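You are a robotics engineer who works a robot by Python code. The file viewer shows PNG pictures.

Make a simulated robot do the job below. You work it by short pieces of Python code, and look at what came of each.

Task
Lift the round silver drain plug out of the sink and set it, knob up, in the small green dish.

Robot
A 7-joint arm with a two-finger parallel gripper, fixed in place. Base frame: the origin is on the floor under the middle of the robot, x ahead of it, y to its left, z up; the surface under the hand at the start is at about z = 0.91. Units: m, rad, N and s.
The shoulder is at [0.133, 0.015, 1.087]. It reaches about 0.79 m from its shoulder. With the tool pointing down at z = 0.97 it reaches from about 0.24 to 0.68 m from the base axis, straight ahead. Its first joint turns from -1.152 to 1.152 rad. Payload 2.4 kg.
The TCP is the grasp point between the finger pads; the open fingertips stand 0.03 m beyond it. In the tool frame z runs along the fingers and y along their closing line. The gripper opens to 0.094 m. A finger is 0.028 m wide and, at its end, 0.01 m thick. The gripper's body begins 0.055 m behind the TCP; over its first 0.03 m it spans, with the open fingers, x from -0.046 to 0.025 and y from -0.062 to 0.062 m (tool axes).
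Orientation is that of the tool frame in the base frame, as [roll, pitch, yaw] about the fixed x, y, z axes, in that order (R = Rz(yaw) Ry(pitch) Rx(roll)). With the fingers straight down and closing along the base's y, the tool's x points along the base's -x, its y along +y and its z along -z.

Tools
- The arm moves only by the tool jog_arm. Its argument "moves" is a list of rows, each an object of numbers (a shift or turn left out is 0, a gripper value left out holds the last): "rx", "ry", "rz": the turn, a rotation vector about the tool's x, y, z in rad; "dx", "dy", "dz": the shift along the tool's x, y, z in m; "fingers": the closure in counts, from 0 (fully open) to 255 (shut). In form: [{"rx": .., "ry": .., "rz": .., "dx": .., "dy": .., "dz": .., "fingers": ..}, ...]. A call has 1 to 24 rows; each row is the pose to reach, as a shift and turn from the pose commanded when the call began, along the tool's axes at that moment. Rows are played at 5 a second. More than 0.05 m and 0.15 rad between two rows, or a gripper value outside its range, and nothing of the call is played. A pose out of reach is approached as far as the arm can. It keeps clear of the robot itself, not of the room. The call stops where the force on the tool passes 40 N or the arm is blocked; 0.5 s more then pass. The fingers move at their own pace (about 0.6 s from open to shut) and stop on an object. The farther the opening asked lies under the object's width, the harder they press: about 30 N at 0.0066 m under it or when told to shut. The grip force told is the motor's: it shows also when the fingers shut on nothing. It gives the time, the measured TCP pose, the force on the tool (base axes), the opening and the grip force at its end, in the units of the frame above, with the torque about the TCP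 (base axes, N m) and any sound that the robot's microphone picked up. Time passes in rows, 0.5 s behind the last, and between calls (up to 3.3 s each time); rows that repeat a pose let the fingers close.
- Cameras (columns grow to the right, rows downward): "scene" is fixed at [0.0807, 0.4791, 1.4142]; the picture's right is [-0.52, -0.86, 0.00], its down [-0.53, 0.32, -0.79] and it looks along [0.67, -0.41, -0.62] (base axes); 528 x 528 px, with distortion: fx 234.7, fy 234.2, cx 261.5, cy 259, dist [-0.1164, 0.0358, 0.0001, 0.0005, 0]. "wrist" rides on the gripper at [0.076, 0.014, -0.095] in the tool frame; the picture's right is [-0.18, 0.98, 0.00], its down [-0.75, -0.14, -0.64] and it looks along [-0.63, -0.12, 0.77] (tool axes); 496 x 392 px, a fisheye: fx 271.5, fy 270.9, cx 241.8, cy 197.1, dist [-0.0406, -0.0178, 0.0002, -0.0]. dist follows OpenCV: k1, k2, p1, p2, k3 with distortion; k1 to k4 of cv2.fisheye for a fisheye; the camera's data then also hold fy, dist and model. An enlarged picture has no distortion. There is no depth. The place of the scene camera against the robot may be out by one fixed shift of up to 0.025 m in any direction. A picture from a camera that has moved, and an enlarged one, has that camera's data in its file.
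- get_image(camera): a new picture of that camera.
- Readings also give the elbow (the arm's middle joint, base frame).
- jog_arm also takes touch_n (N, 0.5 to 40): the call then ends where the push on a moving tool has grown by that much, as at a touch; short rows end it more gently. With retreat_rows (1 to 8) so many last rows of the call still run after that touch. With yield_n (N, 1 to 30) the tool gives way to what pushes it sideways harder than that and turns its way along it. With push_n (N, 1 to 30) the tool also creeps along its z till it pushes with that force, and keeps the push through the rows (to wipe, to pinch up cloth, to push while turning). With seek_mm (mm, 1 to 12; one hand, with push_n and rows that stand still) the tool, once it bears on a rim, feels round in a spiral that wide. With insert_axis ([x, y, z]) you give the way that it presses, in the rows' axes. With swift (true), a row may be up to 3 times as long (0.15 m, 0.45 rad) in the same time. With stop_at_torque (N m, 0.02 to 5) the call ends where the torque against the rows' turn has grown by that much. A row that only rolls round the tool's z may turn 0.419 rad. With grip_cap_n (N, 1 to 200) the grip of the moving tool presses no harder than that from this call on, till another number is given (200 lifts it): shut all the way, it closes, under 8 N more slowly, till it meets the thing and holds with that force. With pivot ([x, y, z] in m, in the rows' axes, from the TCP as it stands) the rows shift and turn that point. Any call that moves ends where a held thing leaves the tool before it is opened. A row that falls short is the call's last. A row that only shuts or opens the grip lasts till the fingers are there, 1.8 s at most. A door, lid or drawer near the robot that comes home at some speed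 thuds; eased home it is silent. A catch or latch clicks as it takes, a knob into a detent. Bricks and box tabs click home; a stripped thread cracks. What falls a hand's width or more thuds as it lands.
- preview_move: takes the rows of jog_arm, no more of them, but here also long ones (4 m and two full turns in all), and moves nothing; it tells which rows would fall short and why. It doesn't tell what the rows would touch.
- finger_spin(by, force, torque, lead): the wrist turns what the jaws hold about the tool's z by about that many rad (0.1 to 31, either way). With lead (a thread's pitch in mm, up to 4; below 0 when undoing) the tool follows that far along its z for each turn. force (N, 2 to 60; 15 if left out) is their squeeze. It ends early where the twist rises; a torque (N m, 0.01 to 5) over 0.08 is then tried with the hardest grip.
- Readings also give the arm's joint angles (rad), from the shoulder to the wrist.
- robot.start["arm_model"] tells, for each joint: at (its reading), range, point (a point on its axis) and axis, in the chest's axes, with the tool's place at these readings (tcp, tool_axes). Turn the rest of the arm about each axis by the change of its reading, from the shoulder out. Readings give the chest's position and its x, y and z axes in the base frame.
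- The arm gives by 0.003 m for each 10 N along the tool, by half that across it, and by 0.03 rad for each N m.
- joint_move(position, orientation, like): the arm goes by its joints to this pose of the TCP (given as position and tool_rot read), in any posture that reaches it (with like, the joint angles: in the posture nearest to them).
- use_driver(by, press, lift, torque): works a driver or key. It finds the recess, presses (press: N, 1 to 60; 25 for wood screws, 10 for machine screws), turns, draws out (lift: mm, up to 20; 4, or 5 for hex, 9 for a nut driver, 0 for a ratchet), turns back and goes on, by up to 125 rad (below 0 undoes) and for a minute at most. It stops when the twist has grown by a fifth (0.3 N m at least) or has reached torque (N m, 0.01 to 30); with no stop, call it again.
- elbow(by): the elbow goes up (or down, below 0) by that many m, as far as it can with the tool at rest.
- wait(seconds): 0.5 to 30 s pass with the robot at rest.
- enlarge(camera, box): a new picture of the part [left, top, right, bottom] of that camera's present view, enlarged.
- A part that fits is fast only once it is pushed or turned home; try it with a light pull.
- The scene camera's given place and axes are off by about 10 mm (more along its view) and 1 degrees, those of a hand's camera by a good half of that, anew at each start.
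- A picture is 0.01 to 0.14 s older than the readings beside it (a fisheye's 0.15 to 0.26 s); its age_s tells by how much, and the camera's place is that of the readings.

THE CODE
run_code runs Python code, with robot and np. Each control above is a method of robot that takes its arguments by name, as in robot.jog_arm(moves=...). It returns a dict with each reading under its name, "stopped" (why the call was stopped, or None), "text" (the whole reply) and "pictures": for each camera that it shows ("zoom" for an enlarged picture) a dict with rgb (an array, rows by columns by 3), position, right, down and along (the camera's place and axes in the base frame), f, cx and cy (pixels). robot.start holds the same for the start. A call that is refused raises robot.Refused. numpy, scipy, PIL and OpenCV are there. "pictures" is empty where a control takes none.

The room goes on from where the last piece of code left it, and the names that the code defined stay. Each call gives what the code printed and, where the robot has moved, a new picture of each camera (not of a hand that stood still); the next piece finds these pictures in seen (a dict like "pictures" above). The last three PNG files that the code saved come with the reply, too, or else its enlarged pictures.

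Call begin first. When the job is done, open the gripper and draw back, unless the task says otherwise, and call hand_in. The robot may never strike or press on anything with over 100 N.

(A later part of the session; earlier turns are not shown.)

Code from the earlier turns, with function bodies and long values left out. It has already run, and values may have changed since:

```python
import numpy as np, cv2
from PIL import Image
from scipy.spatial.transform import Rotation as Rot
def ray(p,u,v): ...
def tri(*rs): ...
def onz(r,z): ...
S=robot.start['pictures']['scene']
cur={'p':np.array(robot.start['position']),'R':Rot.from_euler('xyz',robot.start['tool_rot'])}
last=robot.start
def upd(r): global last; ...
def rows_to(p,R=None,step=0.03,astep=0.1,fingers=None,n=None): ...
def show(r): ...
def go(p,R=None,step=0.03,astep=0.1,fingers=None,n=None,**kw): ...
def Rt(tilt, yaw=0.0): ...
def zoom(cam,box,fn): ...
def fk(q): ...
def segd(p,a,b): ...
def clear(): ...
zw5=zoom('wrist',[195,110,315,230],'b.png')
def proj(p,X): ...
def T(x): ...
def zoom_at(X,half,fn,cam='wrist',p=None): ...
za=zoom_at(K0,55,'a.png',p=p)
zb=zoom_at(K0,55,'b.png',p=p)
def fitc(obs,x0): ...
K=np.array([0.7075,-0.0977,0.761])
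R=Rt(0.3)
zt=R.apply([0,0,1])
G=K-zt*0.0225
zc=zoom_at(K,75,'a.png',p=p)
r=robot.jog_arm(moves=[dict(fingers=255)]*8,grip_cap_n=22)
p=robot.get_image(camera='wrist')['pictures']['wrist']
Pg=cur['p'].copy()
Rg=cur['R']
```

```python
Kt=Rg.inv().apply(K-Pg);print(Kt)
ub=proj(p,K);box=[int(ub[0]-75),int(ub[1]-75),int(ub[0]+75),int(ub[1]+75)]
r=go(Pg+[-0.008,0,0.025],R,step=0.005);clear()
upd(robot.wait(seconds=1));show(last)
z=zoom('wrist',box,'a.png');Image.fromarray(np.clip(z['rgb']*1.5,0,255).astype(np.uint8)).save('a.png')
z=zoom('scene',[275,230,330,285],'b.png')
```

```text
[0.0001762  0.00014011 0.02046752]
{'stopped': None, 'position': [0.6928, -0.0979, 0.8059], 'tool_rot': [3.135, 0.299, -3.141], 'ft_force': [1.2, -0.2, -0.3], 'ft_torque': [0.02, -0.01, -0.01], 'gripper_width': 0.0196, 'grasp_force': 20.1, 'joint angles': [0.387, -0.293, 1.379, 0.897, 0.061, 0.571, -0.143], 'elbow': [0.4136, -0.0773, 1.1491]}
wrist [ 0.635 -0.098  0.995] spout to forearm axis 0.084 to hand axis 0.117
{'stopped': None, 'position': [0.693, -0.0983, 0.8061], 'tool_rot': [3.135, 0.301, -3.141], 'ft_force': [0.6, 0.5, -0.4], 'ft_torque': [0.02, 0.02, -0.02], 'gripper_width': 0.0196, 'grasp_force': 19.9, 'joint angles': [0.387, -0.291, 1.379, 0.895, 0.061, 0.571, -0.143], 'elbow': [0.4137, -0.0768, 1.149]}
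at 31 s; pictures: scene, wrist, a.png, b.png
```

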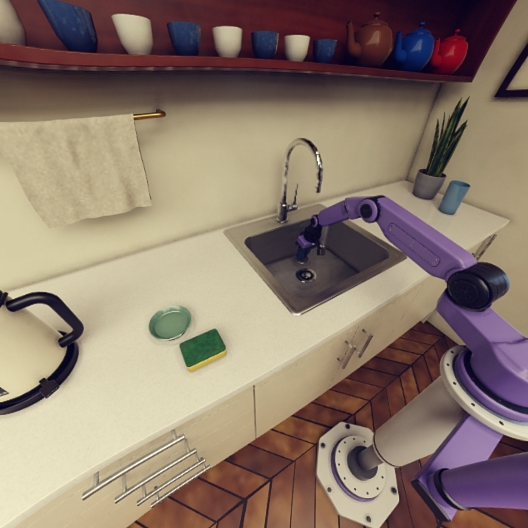

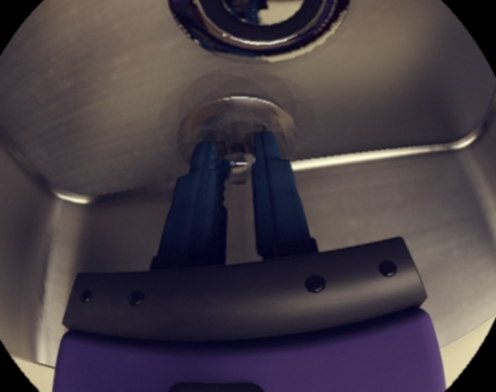

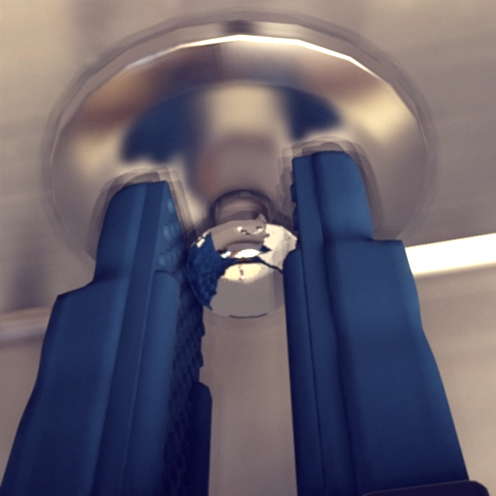

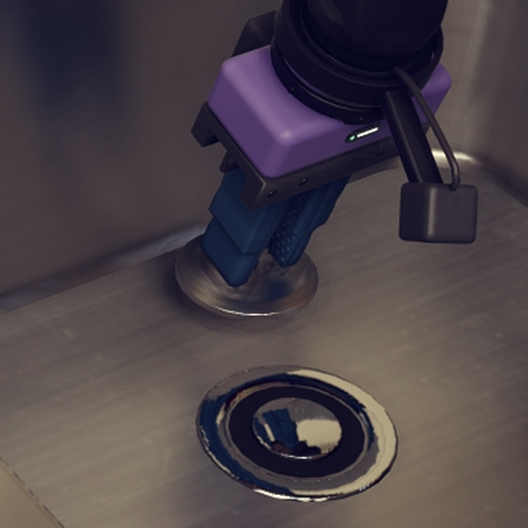

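```python
for q in ([0.655,-0.1,0.815],[0.585,-0.1,0.86],[0.525,-0.09,0.96],[0.49,-0.06,1.04]):
    r=go(q,R,step=0.015);clear()
    if r['stopped'] or r['gripper_width']<0.015: break
print(robot.preview_move(moves=[rows_to(q,Rt(0.3,y),n=1)[0] for q,y in (([0.46,0.15,1.05],0.35),([0.45,0.40,1.05],0.8),([0.51,0.49,1.03],0.85),([0.51,0.49,0.955],0.85))])['text'])
```

```text
{'stopped': None, 'position': [0.6552, -0.0993, 0.8162], 'tool_rot': [-3.139, 0.3, 3.137], 'ft_force': [-0.5, 0.1, -0.4], 'ft_torque': [-0.02, 0.01, 0.03], 'gripper_width': 0.0196, 'grasp_force': 20.3, 'joint angles': [0.447, -0.361, 1.23, 1.206, 0.051, 0.408, -0.122], 'elbow': [0.4034, -0.0828, 1.1945]}
wrist [ 0.598 -0.099  1.005] spout to forearm axis 0.093 to hand axis 0.112
{'stopped': None, 'position': [0.5837, -0.0998, 0.8575], 'tool_rot': [-3.138, 0.299, -3.138], 'ft_force': [-1.0, 0.9, 0.4], 'ft_torque': [-0.01, 0.01, -0.03], 'gripper_width': 0.0196, 'grasp_force': 20.0, 'joint angles': [0.538, -0.463, 0.955, 1.658, 0.082, 0.232, -0.155], 'elbow': [0.3679, -0.0882, 1.2642]}
wrist [ 0.526 -0.099  1.048] spout to forearm axis 0.121 to hand axis 0.121
{'stopped': None, 'position': [0.5248, -0.088, 0.9619], 'tool_rot': [3.139, 0.303, -3.14], 'ft_force': [0.0, 0.4, -1.2], 'ft_torque': [0.01, -0.03, 0.02], 'gripper_width': 0.0196, 'grasp_force': 19.9, 'joint angles': [0.555, -0.501, 0.548, 1.972, 0.063, 0.318, -0.113], 'elbow': [0.2889, -0.0812, 1.3575]}
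wrist [ 0.466 -0.089  1.151] spout to forearm axis 0.166 to hand axis 0.141
{'stopped': None, 'position': [0.4913, -0.0628, 1.0404], 'tool_rot': [-3.141, 0.296, 3.135], 'ft_force': [0.2, 0.1, -0.1], 'ft_torque': [0.0, -0.03, -0.01], 'gripper_width': 0.0196, 'grasp_force': 20.2, 'joint angles': [0.534, -0.553, 0.267, 2.051, -0.012, 0.525, 0.033], 'elbow': [0.2171, -0.0669, 1.3949]}
wrist [ 0.433 -0.062  1.23 ] spout to forearm axis 0.228 to hand axis 0.15
every row is in reach
at 37 s; pictures: scene, wrist
```

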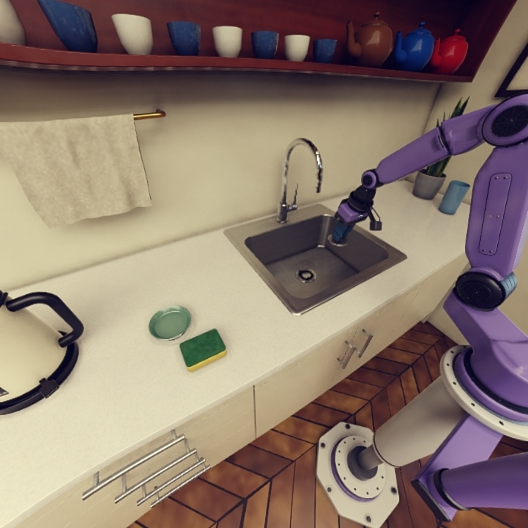

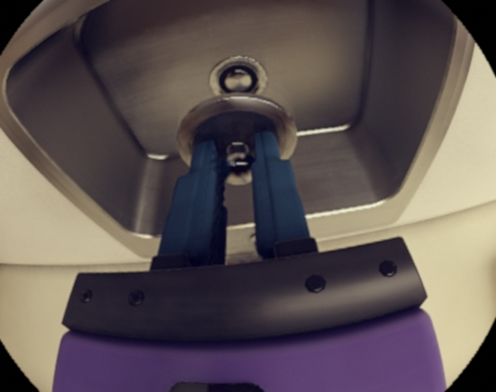

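```python
r=go([0.47,0.15,1.05],Rt(0.3,0.35),step=0.02)
r=go([0.50,0.36,1.05],Rt(0.3,0.7),step=0.02)
upd(robot.wait(seconds=0.5));p=robot.get_image(camera='wrist')['pictures']['wrist']
D0=np.array([0.51,0.49,0.925])
def zoom_at(X,half,fn,cam='wrist',p=None,gain=1.):
    u=proj(p,X);b=[int(u[0]-half),int(u[1]-half),int(u[0]+half),int(u[1]+half)]
    h,w=p['rgb'].shape[:2];b=[max(b[0],0),max(b[1],0),min(b[2],w),min(b[3],h)]
    r=robot.enlarge(camera=cam,box=b);z=r['pictures']['zoom']
    Image.fromarray(np.clip(z['rgb']*gain,0,255).astype(np.uint8)).save(fn);return z
d1=zoom_at(D0,80,'a.png',p=p)
ds=zoom('scene',[140,292,200,352],'b.png')
```

```text
{'stopped': None, 'position': [0.4673, 0.1518, 1.0482], 'tool_rot': [-3.141, 0.303, -2.789], 'ft_force': [0.1, 0.1, -0.2], 'ft_torque': [-0.03, 0.02, 0.02], 'gripper_width': 0.0196, 'grasp_force': 19.9, 'joint angles': [0.176, -0.679, 0.258, 2.033, -0.087, 0.552, 0.218], 'elbow': [0.2206, 0.0246, 1.3948]}
{'stopped': None, 'position': [0.4989, 0.3603, 1.051], 'tool_rot': [-3.139, 0.299, -2.443], 'ft_force': [0.5, 0.0, -0.8], 'ft_torque': [0.0, 0.01, 0.01], 'gripper_width': 0.0196, 'grasp_force': 20.3, 'joint angles': [-0.133, -0.625, 0.625, 1.422, -0.026, 0.794, 0.077], 'elbow': [0.2733, 0.1506, 1.3421]}
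at 43 s; pictures: scene, wrist, a.png, b.png
```

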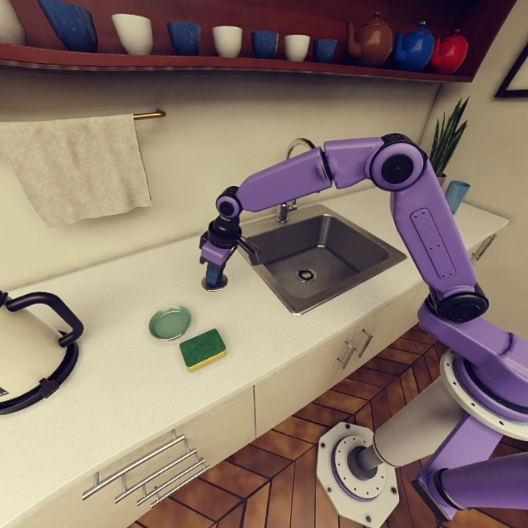

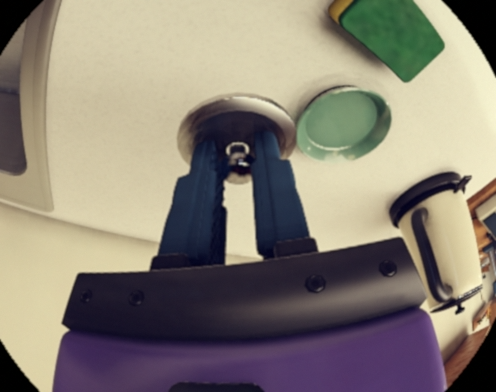

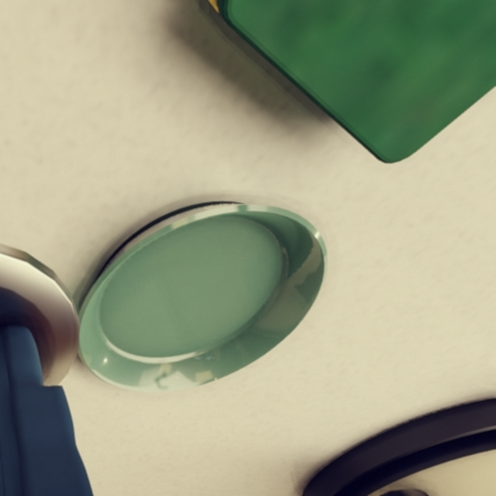

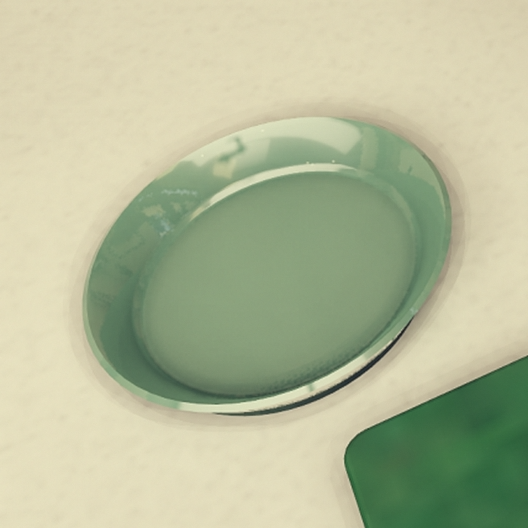

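```python
o1=(d1,[(78,330),(85,362),(120,386),(165,390),(215,381),(270,350),(310,305),(326,262),(315,228),(280,208),(235,204),(180,213),(130,243),(95,285)])
os_=(ds,[(83,305),(95,360),(135,398),(200,413),(280,405),(350,373),(420,305),(452,225),(430,160),(380,125),(320,117),(240,131),(160,175),(105,240)])
print(fitc([o1,os_],[.51,.49,.93,.05]))
r=go([0.505,0.49,1.05],Rt(0.3,0.85),step=0.02)
upd(robot.wait(seconds=0.5));p=robot.get_image(camera='wrist')['pictures']['wrist']
d2=zoom_at(D0,80,'a.png',p=p)
```

```text
(array([0.5063, 0.4928, 0.9313, 0.0538]), array([-0.001 , -0.0001,  0.    , -0.0001,  0.0018,  0.0003, -0.0013,
       -0.0006, -0.0006, -0.0011, -0.0008,  0.0014,  0.0007, -0.0013,
       -0.0005,  0.0001,  0.0006,  0.0003,  0.0011,  0.0009, -0.0002,
        0.0003,  0.0001,  0.0006,  0.0002,  0.0004,  0.    , -0.0011]))
{'stopped': None, 'position': [0.5062, 0.49, 1.0493], 'tool_rot': [3.14, 0.299, -2.292], 'ft_force': [0.5, 0.6, 0.1], 'ft_torque': [-0.02, -0.01, -0.02], 'gripper_width': 0.0196, 'grasp_force': 20.0, 'joint angles': [-0.377, -0.48, 0.965, 0.794, 0.0, 1.082, 0.007], 'elbow': [0.2925, 0.2404, 1.2621]}
at 45 s; pictures: scene, wrist, a.png
```

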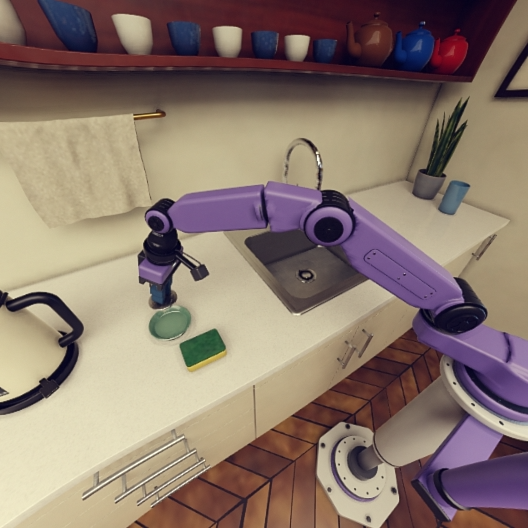

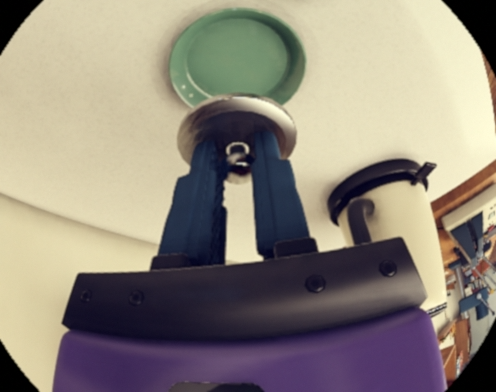

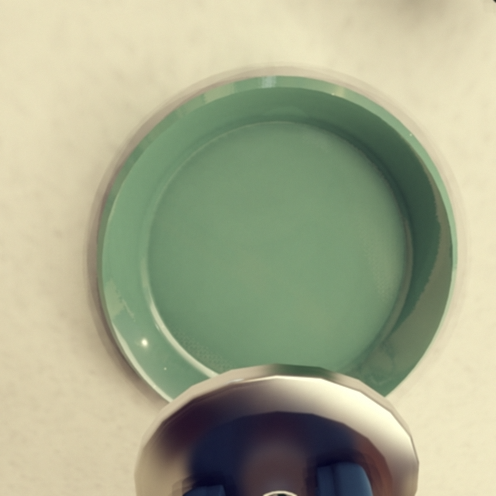

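```python
o2=(d2,[(98,260),(104,200),(135,145),(190,98),(270,76),(345,88),(410,135),(447,195),(457,255),(440,325),(400,385),(160,395),(115,335)])
print('rim',fitc([o1,o2],[.51,.49,.93,.05]))
f1=(d1,[(100,320),(118,347),(160,359),(210,349),(260,310),(284,265),(275,232)])
f2=(d2,[(148,255),(160,190),(210,140),(280,121),(350,143),(398,195),(409,255),(392,320),(165,325),(205,368)])
print('floor',fitc([f1,f2],[.51,.49,.915,.04]))
z=zoom('wrist',box,'a.png')
print(cur['R'].apply(Kt), cur['R'].apply(Rg.inv().apply([0,0,1])))
```

```text
rim (array([0.508 , 0.4955, 0.9288, 0.0542]), array([-0.0009, -0.0001, -0.0001, -0.0002,  0.0017,  0.0004, -0.0009,
       -0.    ,  0.0001, -0.0003, -0.0001,  0.002 ,  0.0013, -0.001 ,
       -0.0003,  0.0005,  0.0001, -0.0001, -0.0004, -0.0003, -0.0005,
       -0.0001,  0.0001, -0.0005, -0.    , -0.    , -0.0004]))
floor (array([0.5077, 0.4959, 0.9174, 0.0415]), array([ 0.0001, -0.0005,  0.0002,  0.0013, -0.0014, -0.0002,  0.0005,
       -0.0006,  0.0008,  0.0001, -0.0002, -0.0003,  0.0004, -0.0001,
        0.0001, -0.0002, -0.    ]))
[ 0.00370914  0.00454232 -0.0196107 ] [ 0.00935465 -0.0055381   0.99994091]
at 45 s; pictures: a.png
```

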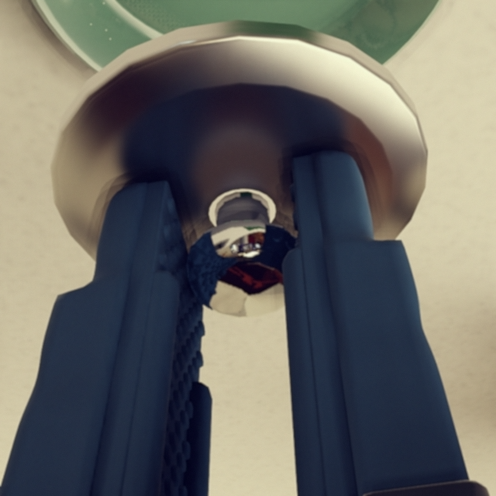

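```python
Dc=np.array([0.508,0.4957])
Rp=Rot.from_euler('z',0.85)*Rg
off=Rp.apply(Kt);tgt=Dc-off[:2];print(tgt)
r=go([*tgt,0.982],Rp,step=0.01,touch_n=4)
upd(robot.wait(seconds=0.7));show(last);p=robot.get_image(camera='wrist')['pictures']['wrist']
d3=zoom('wrist',[140,20,340,220],'a.png')
ds3=zoom('scene',[135,280,205,350],'b.png')
print(cur['p']+cur['R'].apply(Kt))
```

```text
[0.5041061  0.49126745]
{'stopped': None, 'position': [0.5053, 0.4901, 0.9832], 'tool_rot': [-3.134, 0.302, -2.289], 'ft_force': [0.4, 0.0, -1.6], 'ft_torque': [-0.04, 0.01, 0.01], 'gripper_width': 0.0196, 'grasp_force': 20.6, 'joint angles': [-0.347, -0.52, 1.042, 0.894, -0.014, 0.902, 0.024], 'elbow': [0.2969, 0.2454, 1.2458]}
{'stopped': None, 'position': [0.5053, 0.4903, 0.9834], 'tool_rot': [-3.134, 0.302, -2.289], 'ft_force': [0.4, 1.5, 0.0], 'ft_torque': [0.02, -0.01, 0.03], 'gripper_width': 0.0196, 'grasp_force': 19.8, 'joint angles': [-0.347, -0.52, 1.042, 0.894, -0.014, 0.902, 0.024], 'elbow': [0.2969, 0.2454, 1.2458]}
[0.5092068  0.49474731 0.96380591]
at 49 s; pictures: scene, wrist, a.png, b.png
```

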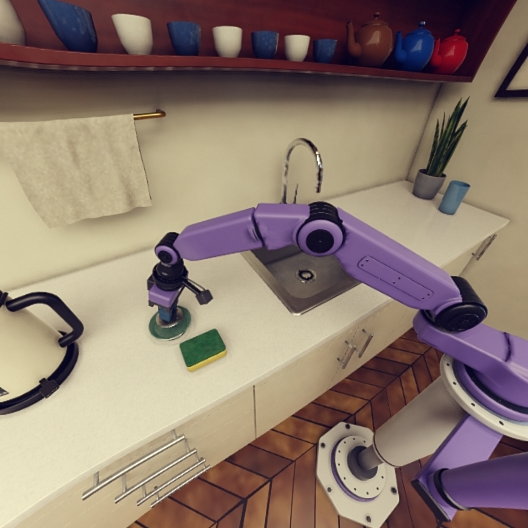

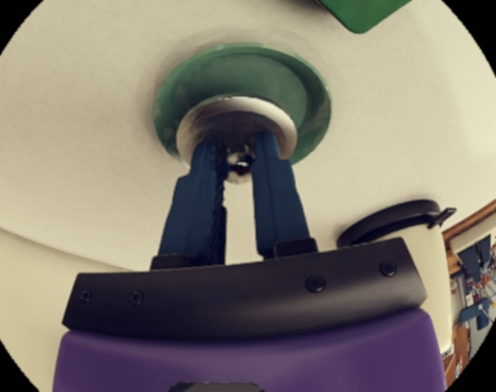

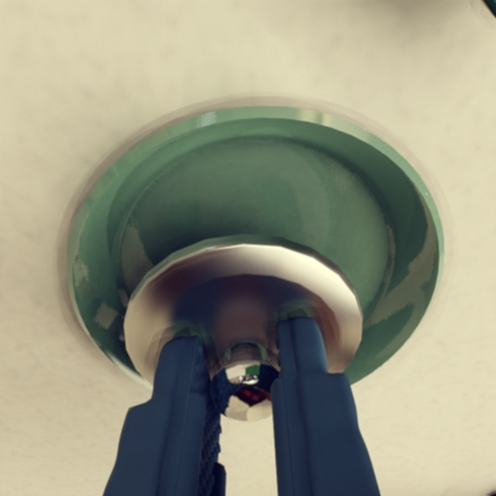

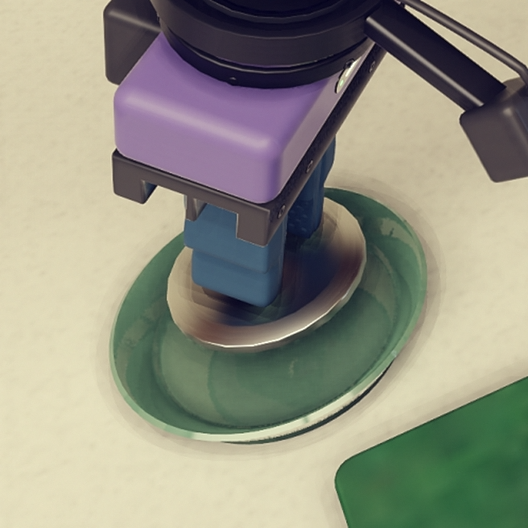

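```python
o3=(d3,[(68,270),(80,212),(130,150),(190,116),(260,106),(335,117),(400,156),(435,205),(444,255),(425,315),(375,370),(90,340),(125,372)])
print('rim',fitc([o1,o2,o3],[.51,.49,.93,.05])[0])
r=go([*tgt,0.952],Rp,step=0.0015,touch_n=3)
print(r['text'])
upd(robot.wait(seconds=1));show(last)
d4=zoom('wrist',[140,20,340,220],'a.png')
ds4=zoom('scene',[135,280,205,350],'b.png')
```

```text
rim [0.5084 0.4968 0.928  0.0546]
{'stopped': "stopped in row 18: the force on the tool changed by as much as was asked; the commanded pose now lies on the row's line, as far along as the tool got", 'position': [0.5044, 0.4903, 0.9598], 'tool_rot': [-3.134, 0.302, -2.289], 'ft_force': [0.1, -0.5, 0.0], 'ft_torque': [-0.02, -0.01, -0.01], 'gripper_width': 0.0196, 'grasp_force': 19.9, 'joint angles': [-0.344, -0.527, 1.08, 0.913, -0.016, 0.846, 0.028], 'elbow': [0.2983, 0.2521, 1.2345]}
time_s: 53.0
position: [0.5044, 0.4903, 0.9598]
tool_rot: [-3.134, 0.302, -2.289]
ft_force: [0.1, -0.5, 0.0]
ft_torque: [-0.02, -0.01, -0.01]
gripper_width: 0.0196
grasp_force: 19.9
joint angles: [-0.344, -0.527, 1.08, 0.913, -0.016, 0.846, 0.028]
elbow: [0.2983, 0.2521, 1.2345]
joints allow a turn about the tool's z of: [3.142, -2.967]
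chest position: [0.0006, 0.0004, 1.1198]
chest axes: [[1.0, 0.0, 0.0], [0.0, 1.0, 0.0], [0.0, 0.0, 1.0]]
stopped in row 18: the force on the tool changed by as much as was asked; the commanded pose now lies on the row's line, as far along as the tool got
{'stopped': None, 'position': [0.5045, 0.4903, 0.9598], 'tool_rot': [-3.134, 0.302, -2.289], 'ft_force': [-0.7, 0.1, -0.3], 'ft_torque': [-0.02, 0.02, -0.03], 'gripper_width': 0.0196, 'grasp_force': 19.8, 'joint angles': [-0.344, -0.527, 1.08, 0.913, -0.016, 0.846, 0.028], 'elbow': [0.2983, 0.2521, 1.2345]}
at 54 s; pictures: scene, wrist, a.png, b.png
```

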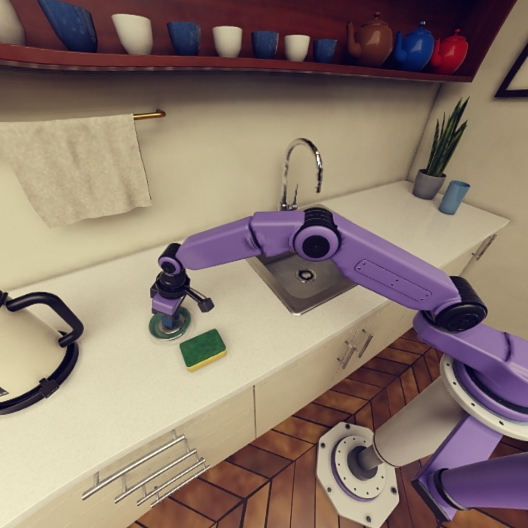

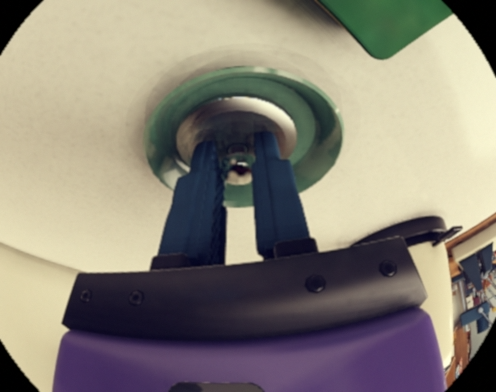

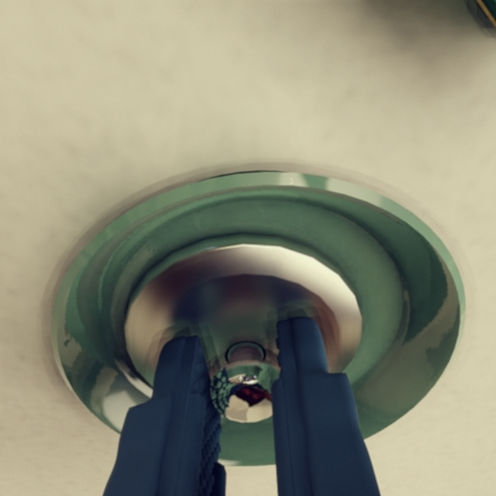

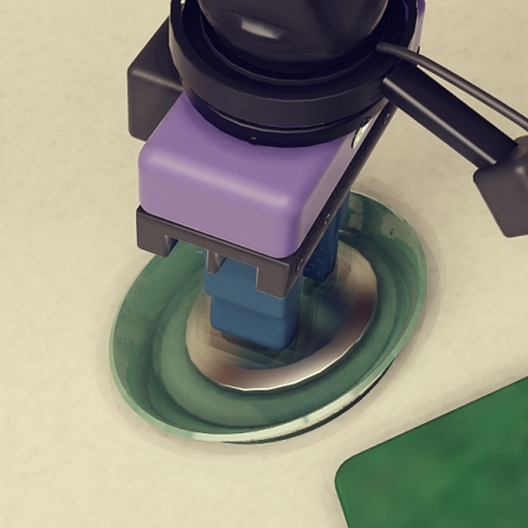

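```python
dn=cur['R'].inv().apply([0,0,-1.])
rows=[dict(zip(('dx','dy','dz'),map(float,dn*s))) for s in (0.0005,0.001,0.0015,0.002,0.002,0.002,0.002)]
r=robot.jog_arm(moves=rows,touch_n=10);upd(r);show(r)
upd(robot.wait(seconds=1));show(last)
```

```text
{'stopped': None, 'position': [0.5045, 0.4904, 0.9598], 'tool_rot': [-3.137, 0.301, -2.289], 'ft_force': [-0.9, -0.8, 3.6], 'ft_torque': [0.02, -0.03, 0.0], 'gripper_width': 0.0196, 'grasp_force': 19.9, 'joint angles': [-0.344, -0.527, 1.08, 0.913, -0.016, 0.845, 0.028], 'elbow': [0.2983, 0.2521, 1.2345]}
{'stopped': None, 'position': [0.5046, 0.4904, 0.9598], 'tool_rot': [-3.137, 0.301, -2.289], 'ft_force': [0.4, -0.7, 4.1], 'ft_torque': [-0.05, 0.03, -0.02], 'gripper_width': 0.0196, 'grasp_force': 19.9, 'joint angles': [-0.344, -0.527, 1.08, 0.913, -0.016, 0.845, 0.028], 'elbow': [0.2983, 0.2521, 1.2345]}
at 57 s; pictures: scene, wrist
```

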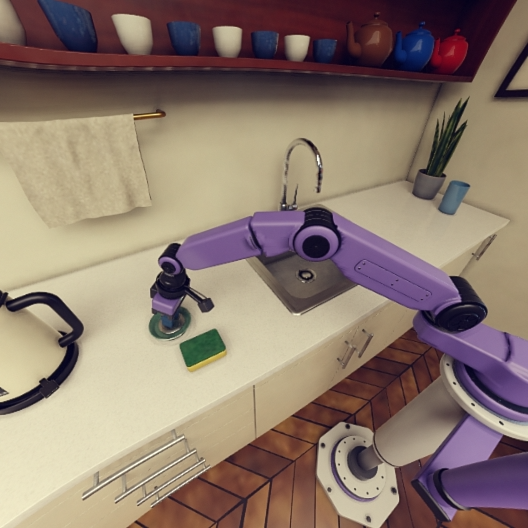

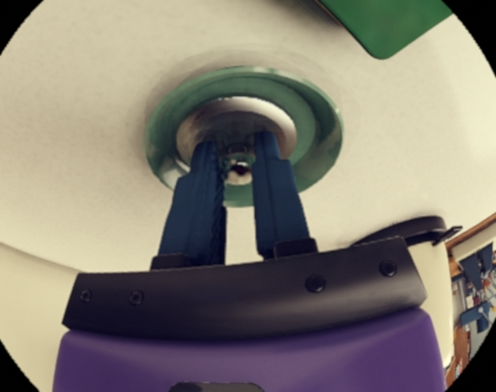

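```python
up=lambda s,**k:dict(zip(('dx','dy','dz'),map(float,-dn*s)),**k)
r=robot.jog_arm(moves=[up(0.0015)]*2+[up(0.0015,fingers=150)]*5);upd(r);show(r)
if r['gripper_width']>0.033:
    r=go(cur['p']+[-0.003,-0.004,0.04],Rp,step=0.008)
    r=go(cur['p']+[-0.02,-0.025,0.05],Rp,step=0.015,fingers=0)
    upd(robot.wait(seconds=1));show(last)
    p=robot.get_image(camera='wrist')['pictures']['wrist']
    d5=zoom_at([*Dc,0.925],80,'a.png',p=p)
    ds5=zoom('scene',[135,280,205,350],'b.png')
```

```text
{'stopped': None, 'position': [0.5045, 0.4903, 0.9577], 'tool_rot': [-3.137, 0.301, -2.289], 'ft_force': [-1.2, 0.5, -0.2], 'ft_torque': [0.0, -0.02, 0.03], 'gripper_width': 0.0383, 'grasp_force': 0.0, 'joint angles': [-0.344, -0.527, 1.082, 0.913, -0.016, 0.843, 0.028], 'elbow': [0.3013, 0.2536, 1.2301]}
{'stopped': None, 'position': [0.5018, 0.4865, 0.9991], 'tool_rot': [-3.126, 0.304, -2.288], 'ft_force': [0.3, -0.2, -0.2], 'ft_torque': [-0.01, 0.01, -0.01], 'gripper_width': 0.0383, 'grasp_force': 0.0, 'joint angles': [-0.344, -0.529, 0.993, 0.934, -0.026, 0.911, 0.033], 'elbow': [0.291, 0.2444, 1.2591]}
{'stopped': None, 'position': [0.4824, 0.4621, 1.049], 'tool_rot': [-3.134, 0.3, -2.291], 'ft_force': [0.0, -0.1, -0.3], 'ft_torque': [0.03, -0.01, 0.0], 'gripper_width': 0.094, 'grasp_force': 0.0, 'joint angles': [-0.29, -0.592, 0.815, 1.084, -0.019, 0.942, 0.038], 'elbow': [0.276, 0.2178, 1.3006]}
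{'stopped': None, 'position': [0.4828, 0.4624, 1.0492], 'tool_rot': [-3.135, 0.301, -2.288], 'ft_force': [0.2, 0.7, -0.4], 'ft_torque': [-0.02, 0.0, -0.04], 'gripper_width': 0.094, 'grasp_force': 0.0, 'joint angles': [-0.291, -0.59, 0.817, 1.082, -0.019, 0.944, 0.038], 'elbow': [0.276, 0.2178, 1.3006]}
at 62 s; pictures: scene, wrist, a.png, b.png
```

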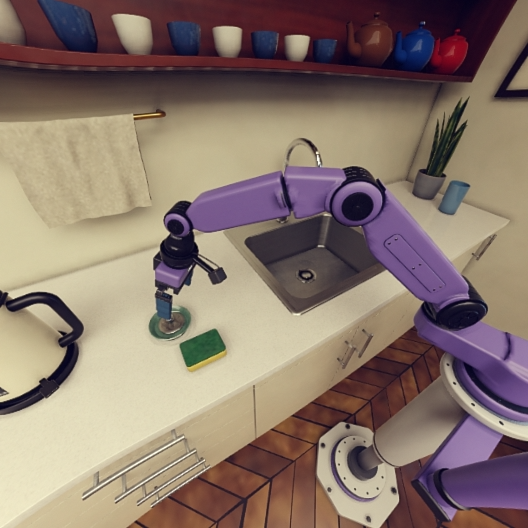

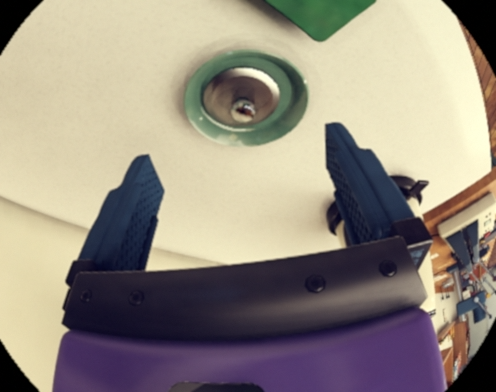

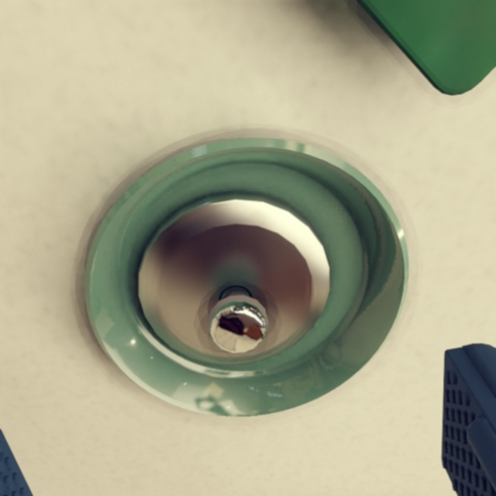

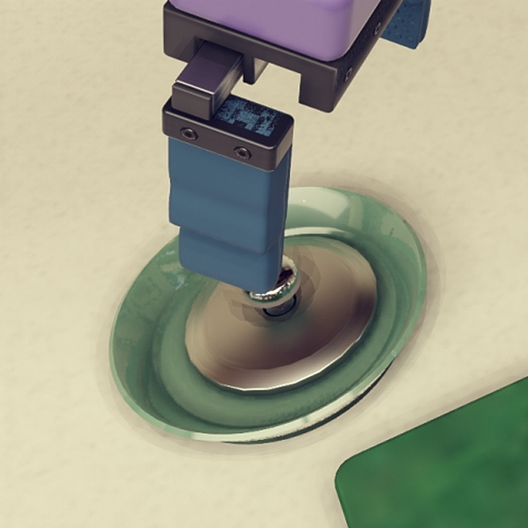

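```python
r=go([0.38,0.26,1.17],Rt(0.15,0.4),step=0.025)
upd(robot.wait(seconds=2))
zoom('scene',[135,280,235,380],'a.png')
E=robot.get_image(camera='scene')['pictures']['scene']
Image.fromarray(np.hstack([S['rgb'],E['rgb']])).save('b.png')
```

```text
{'stopped': None, 'position': [0.3797, 0.2585, 1.1701], 'tool_rot': [3.14, 0.153, -2.737], 'ft_force': [0.2, -0.3, -0.3], 'ft_torque': [-0.01, 0.01, 0.03], 'gripper_width': 0.094, 'grasp_force': 0.0, 'joint angles': [-0.103, -0.712, 0.091, 1.735, -0.066, 1.178, 0.433], 'elbow': [0.1695, 0.0519, 1.4109]}
at 67 s; pictures: scene, wrist, a.png, b.png
```

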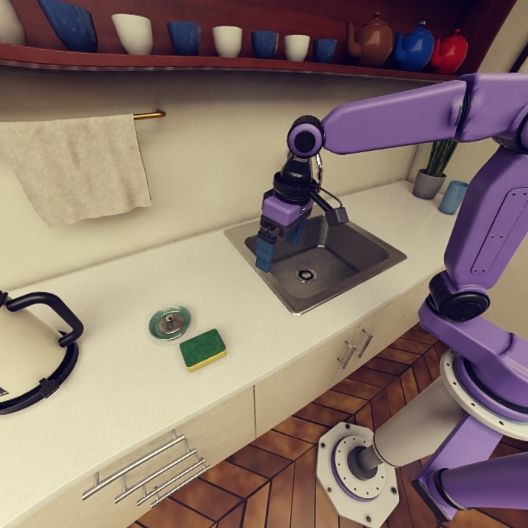

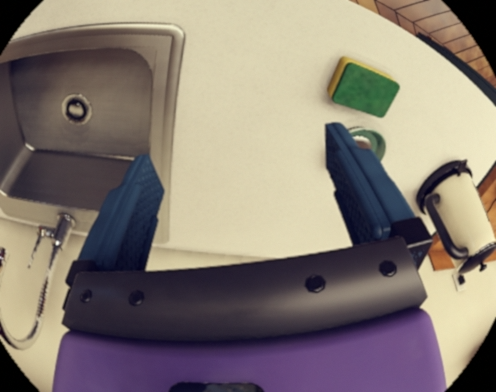

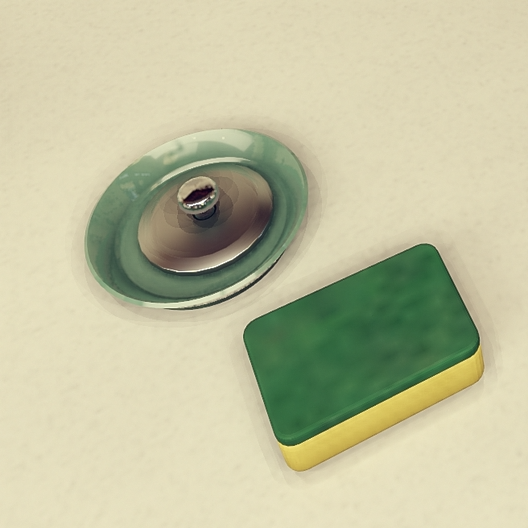

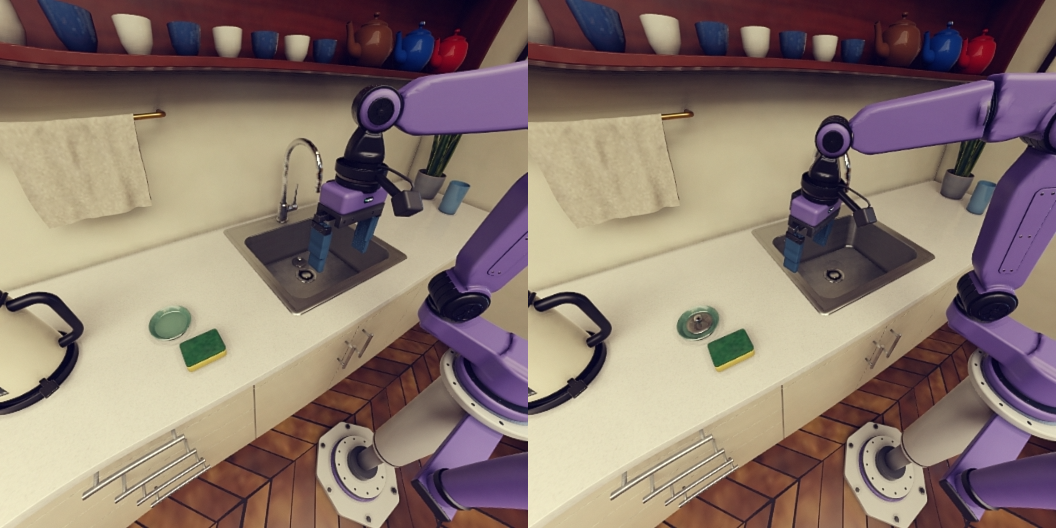

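Request:
hand_in()

```text
Handed in.
```

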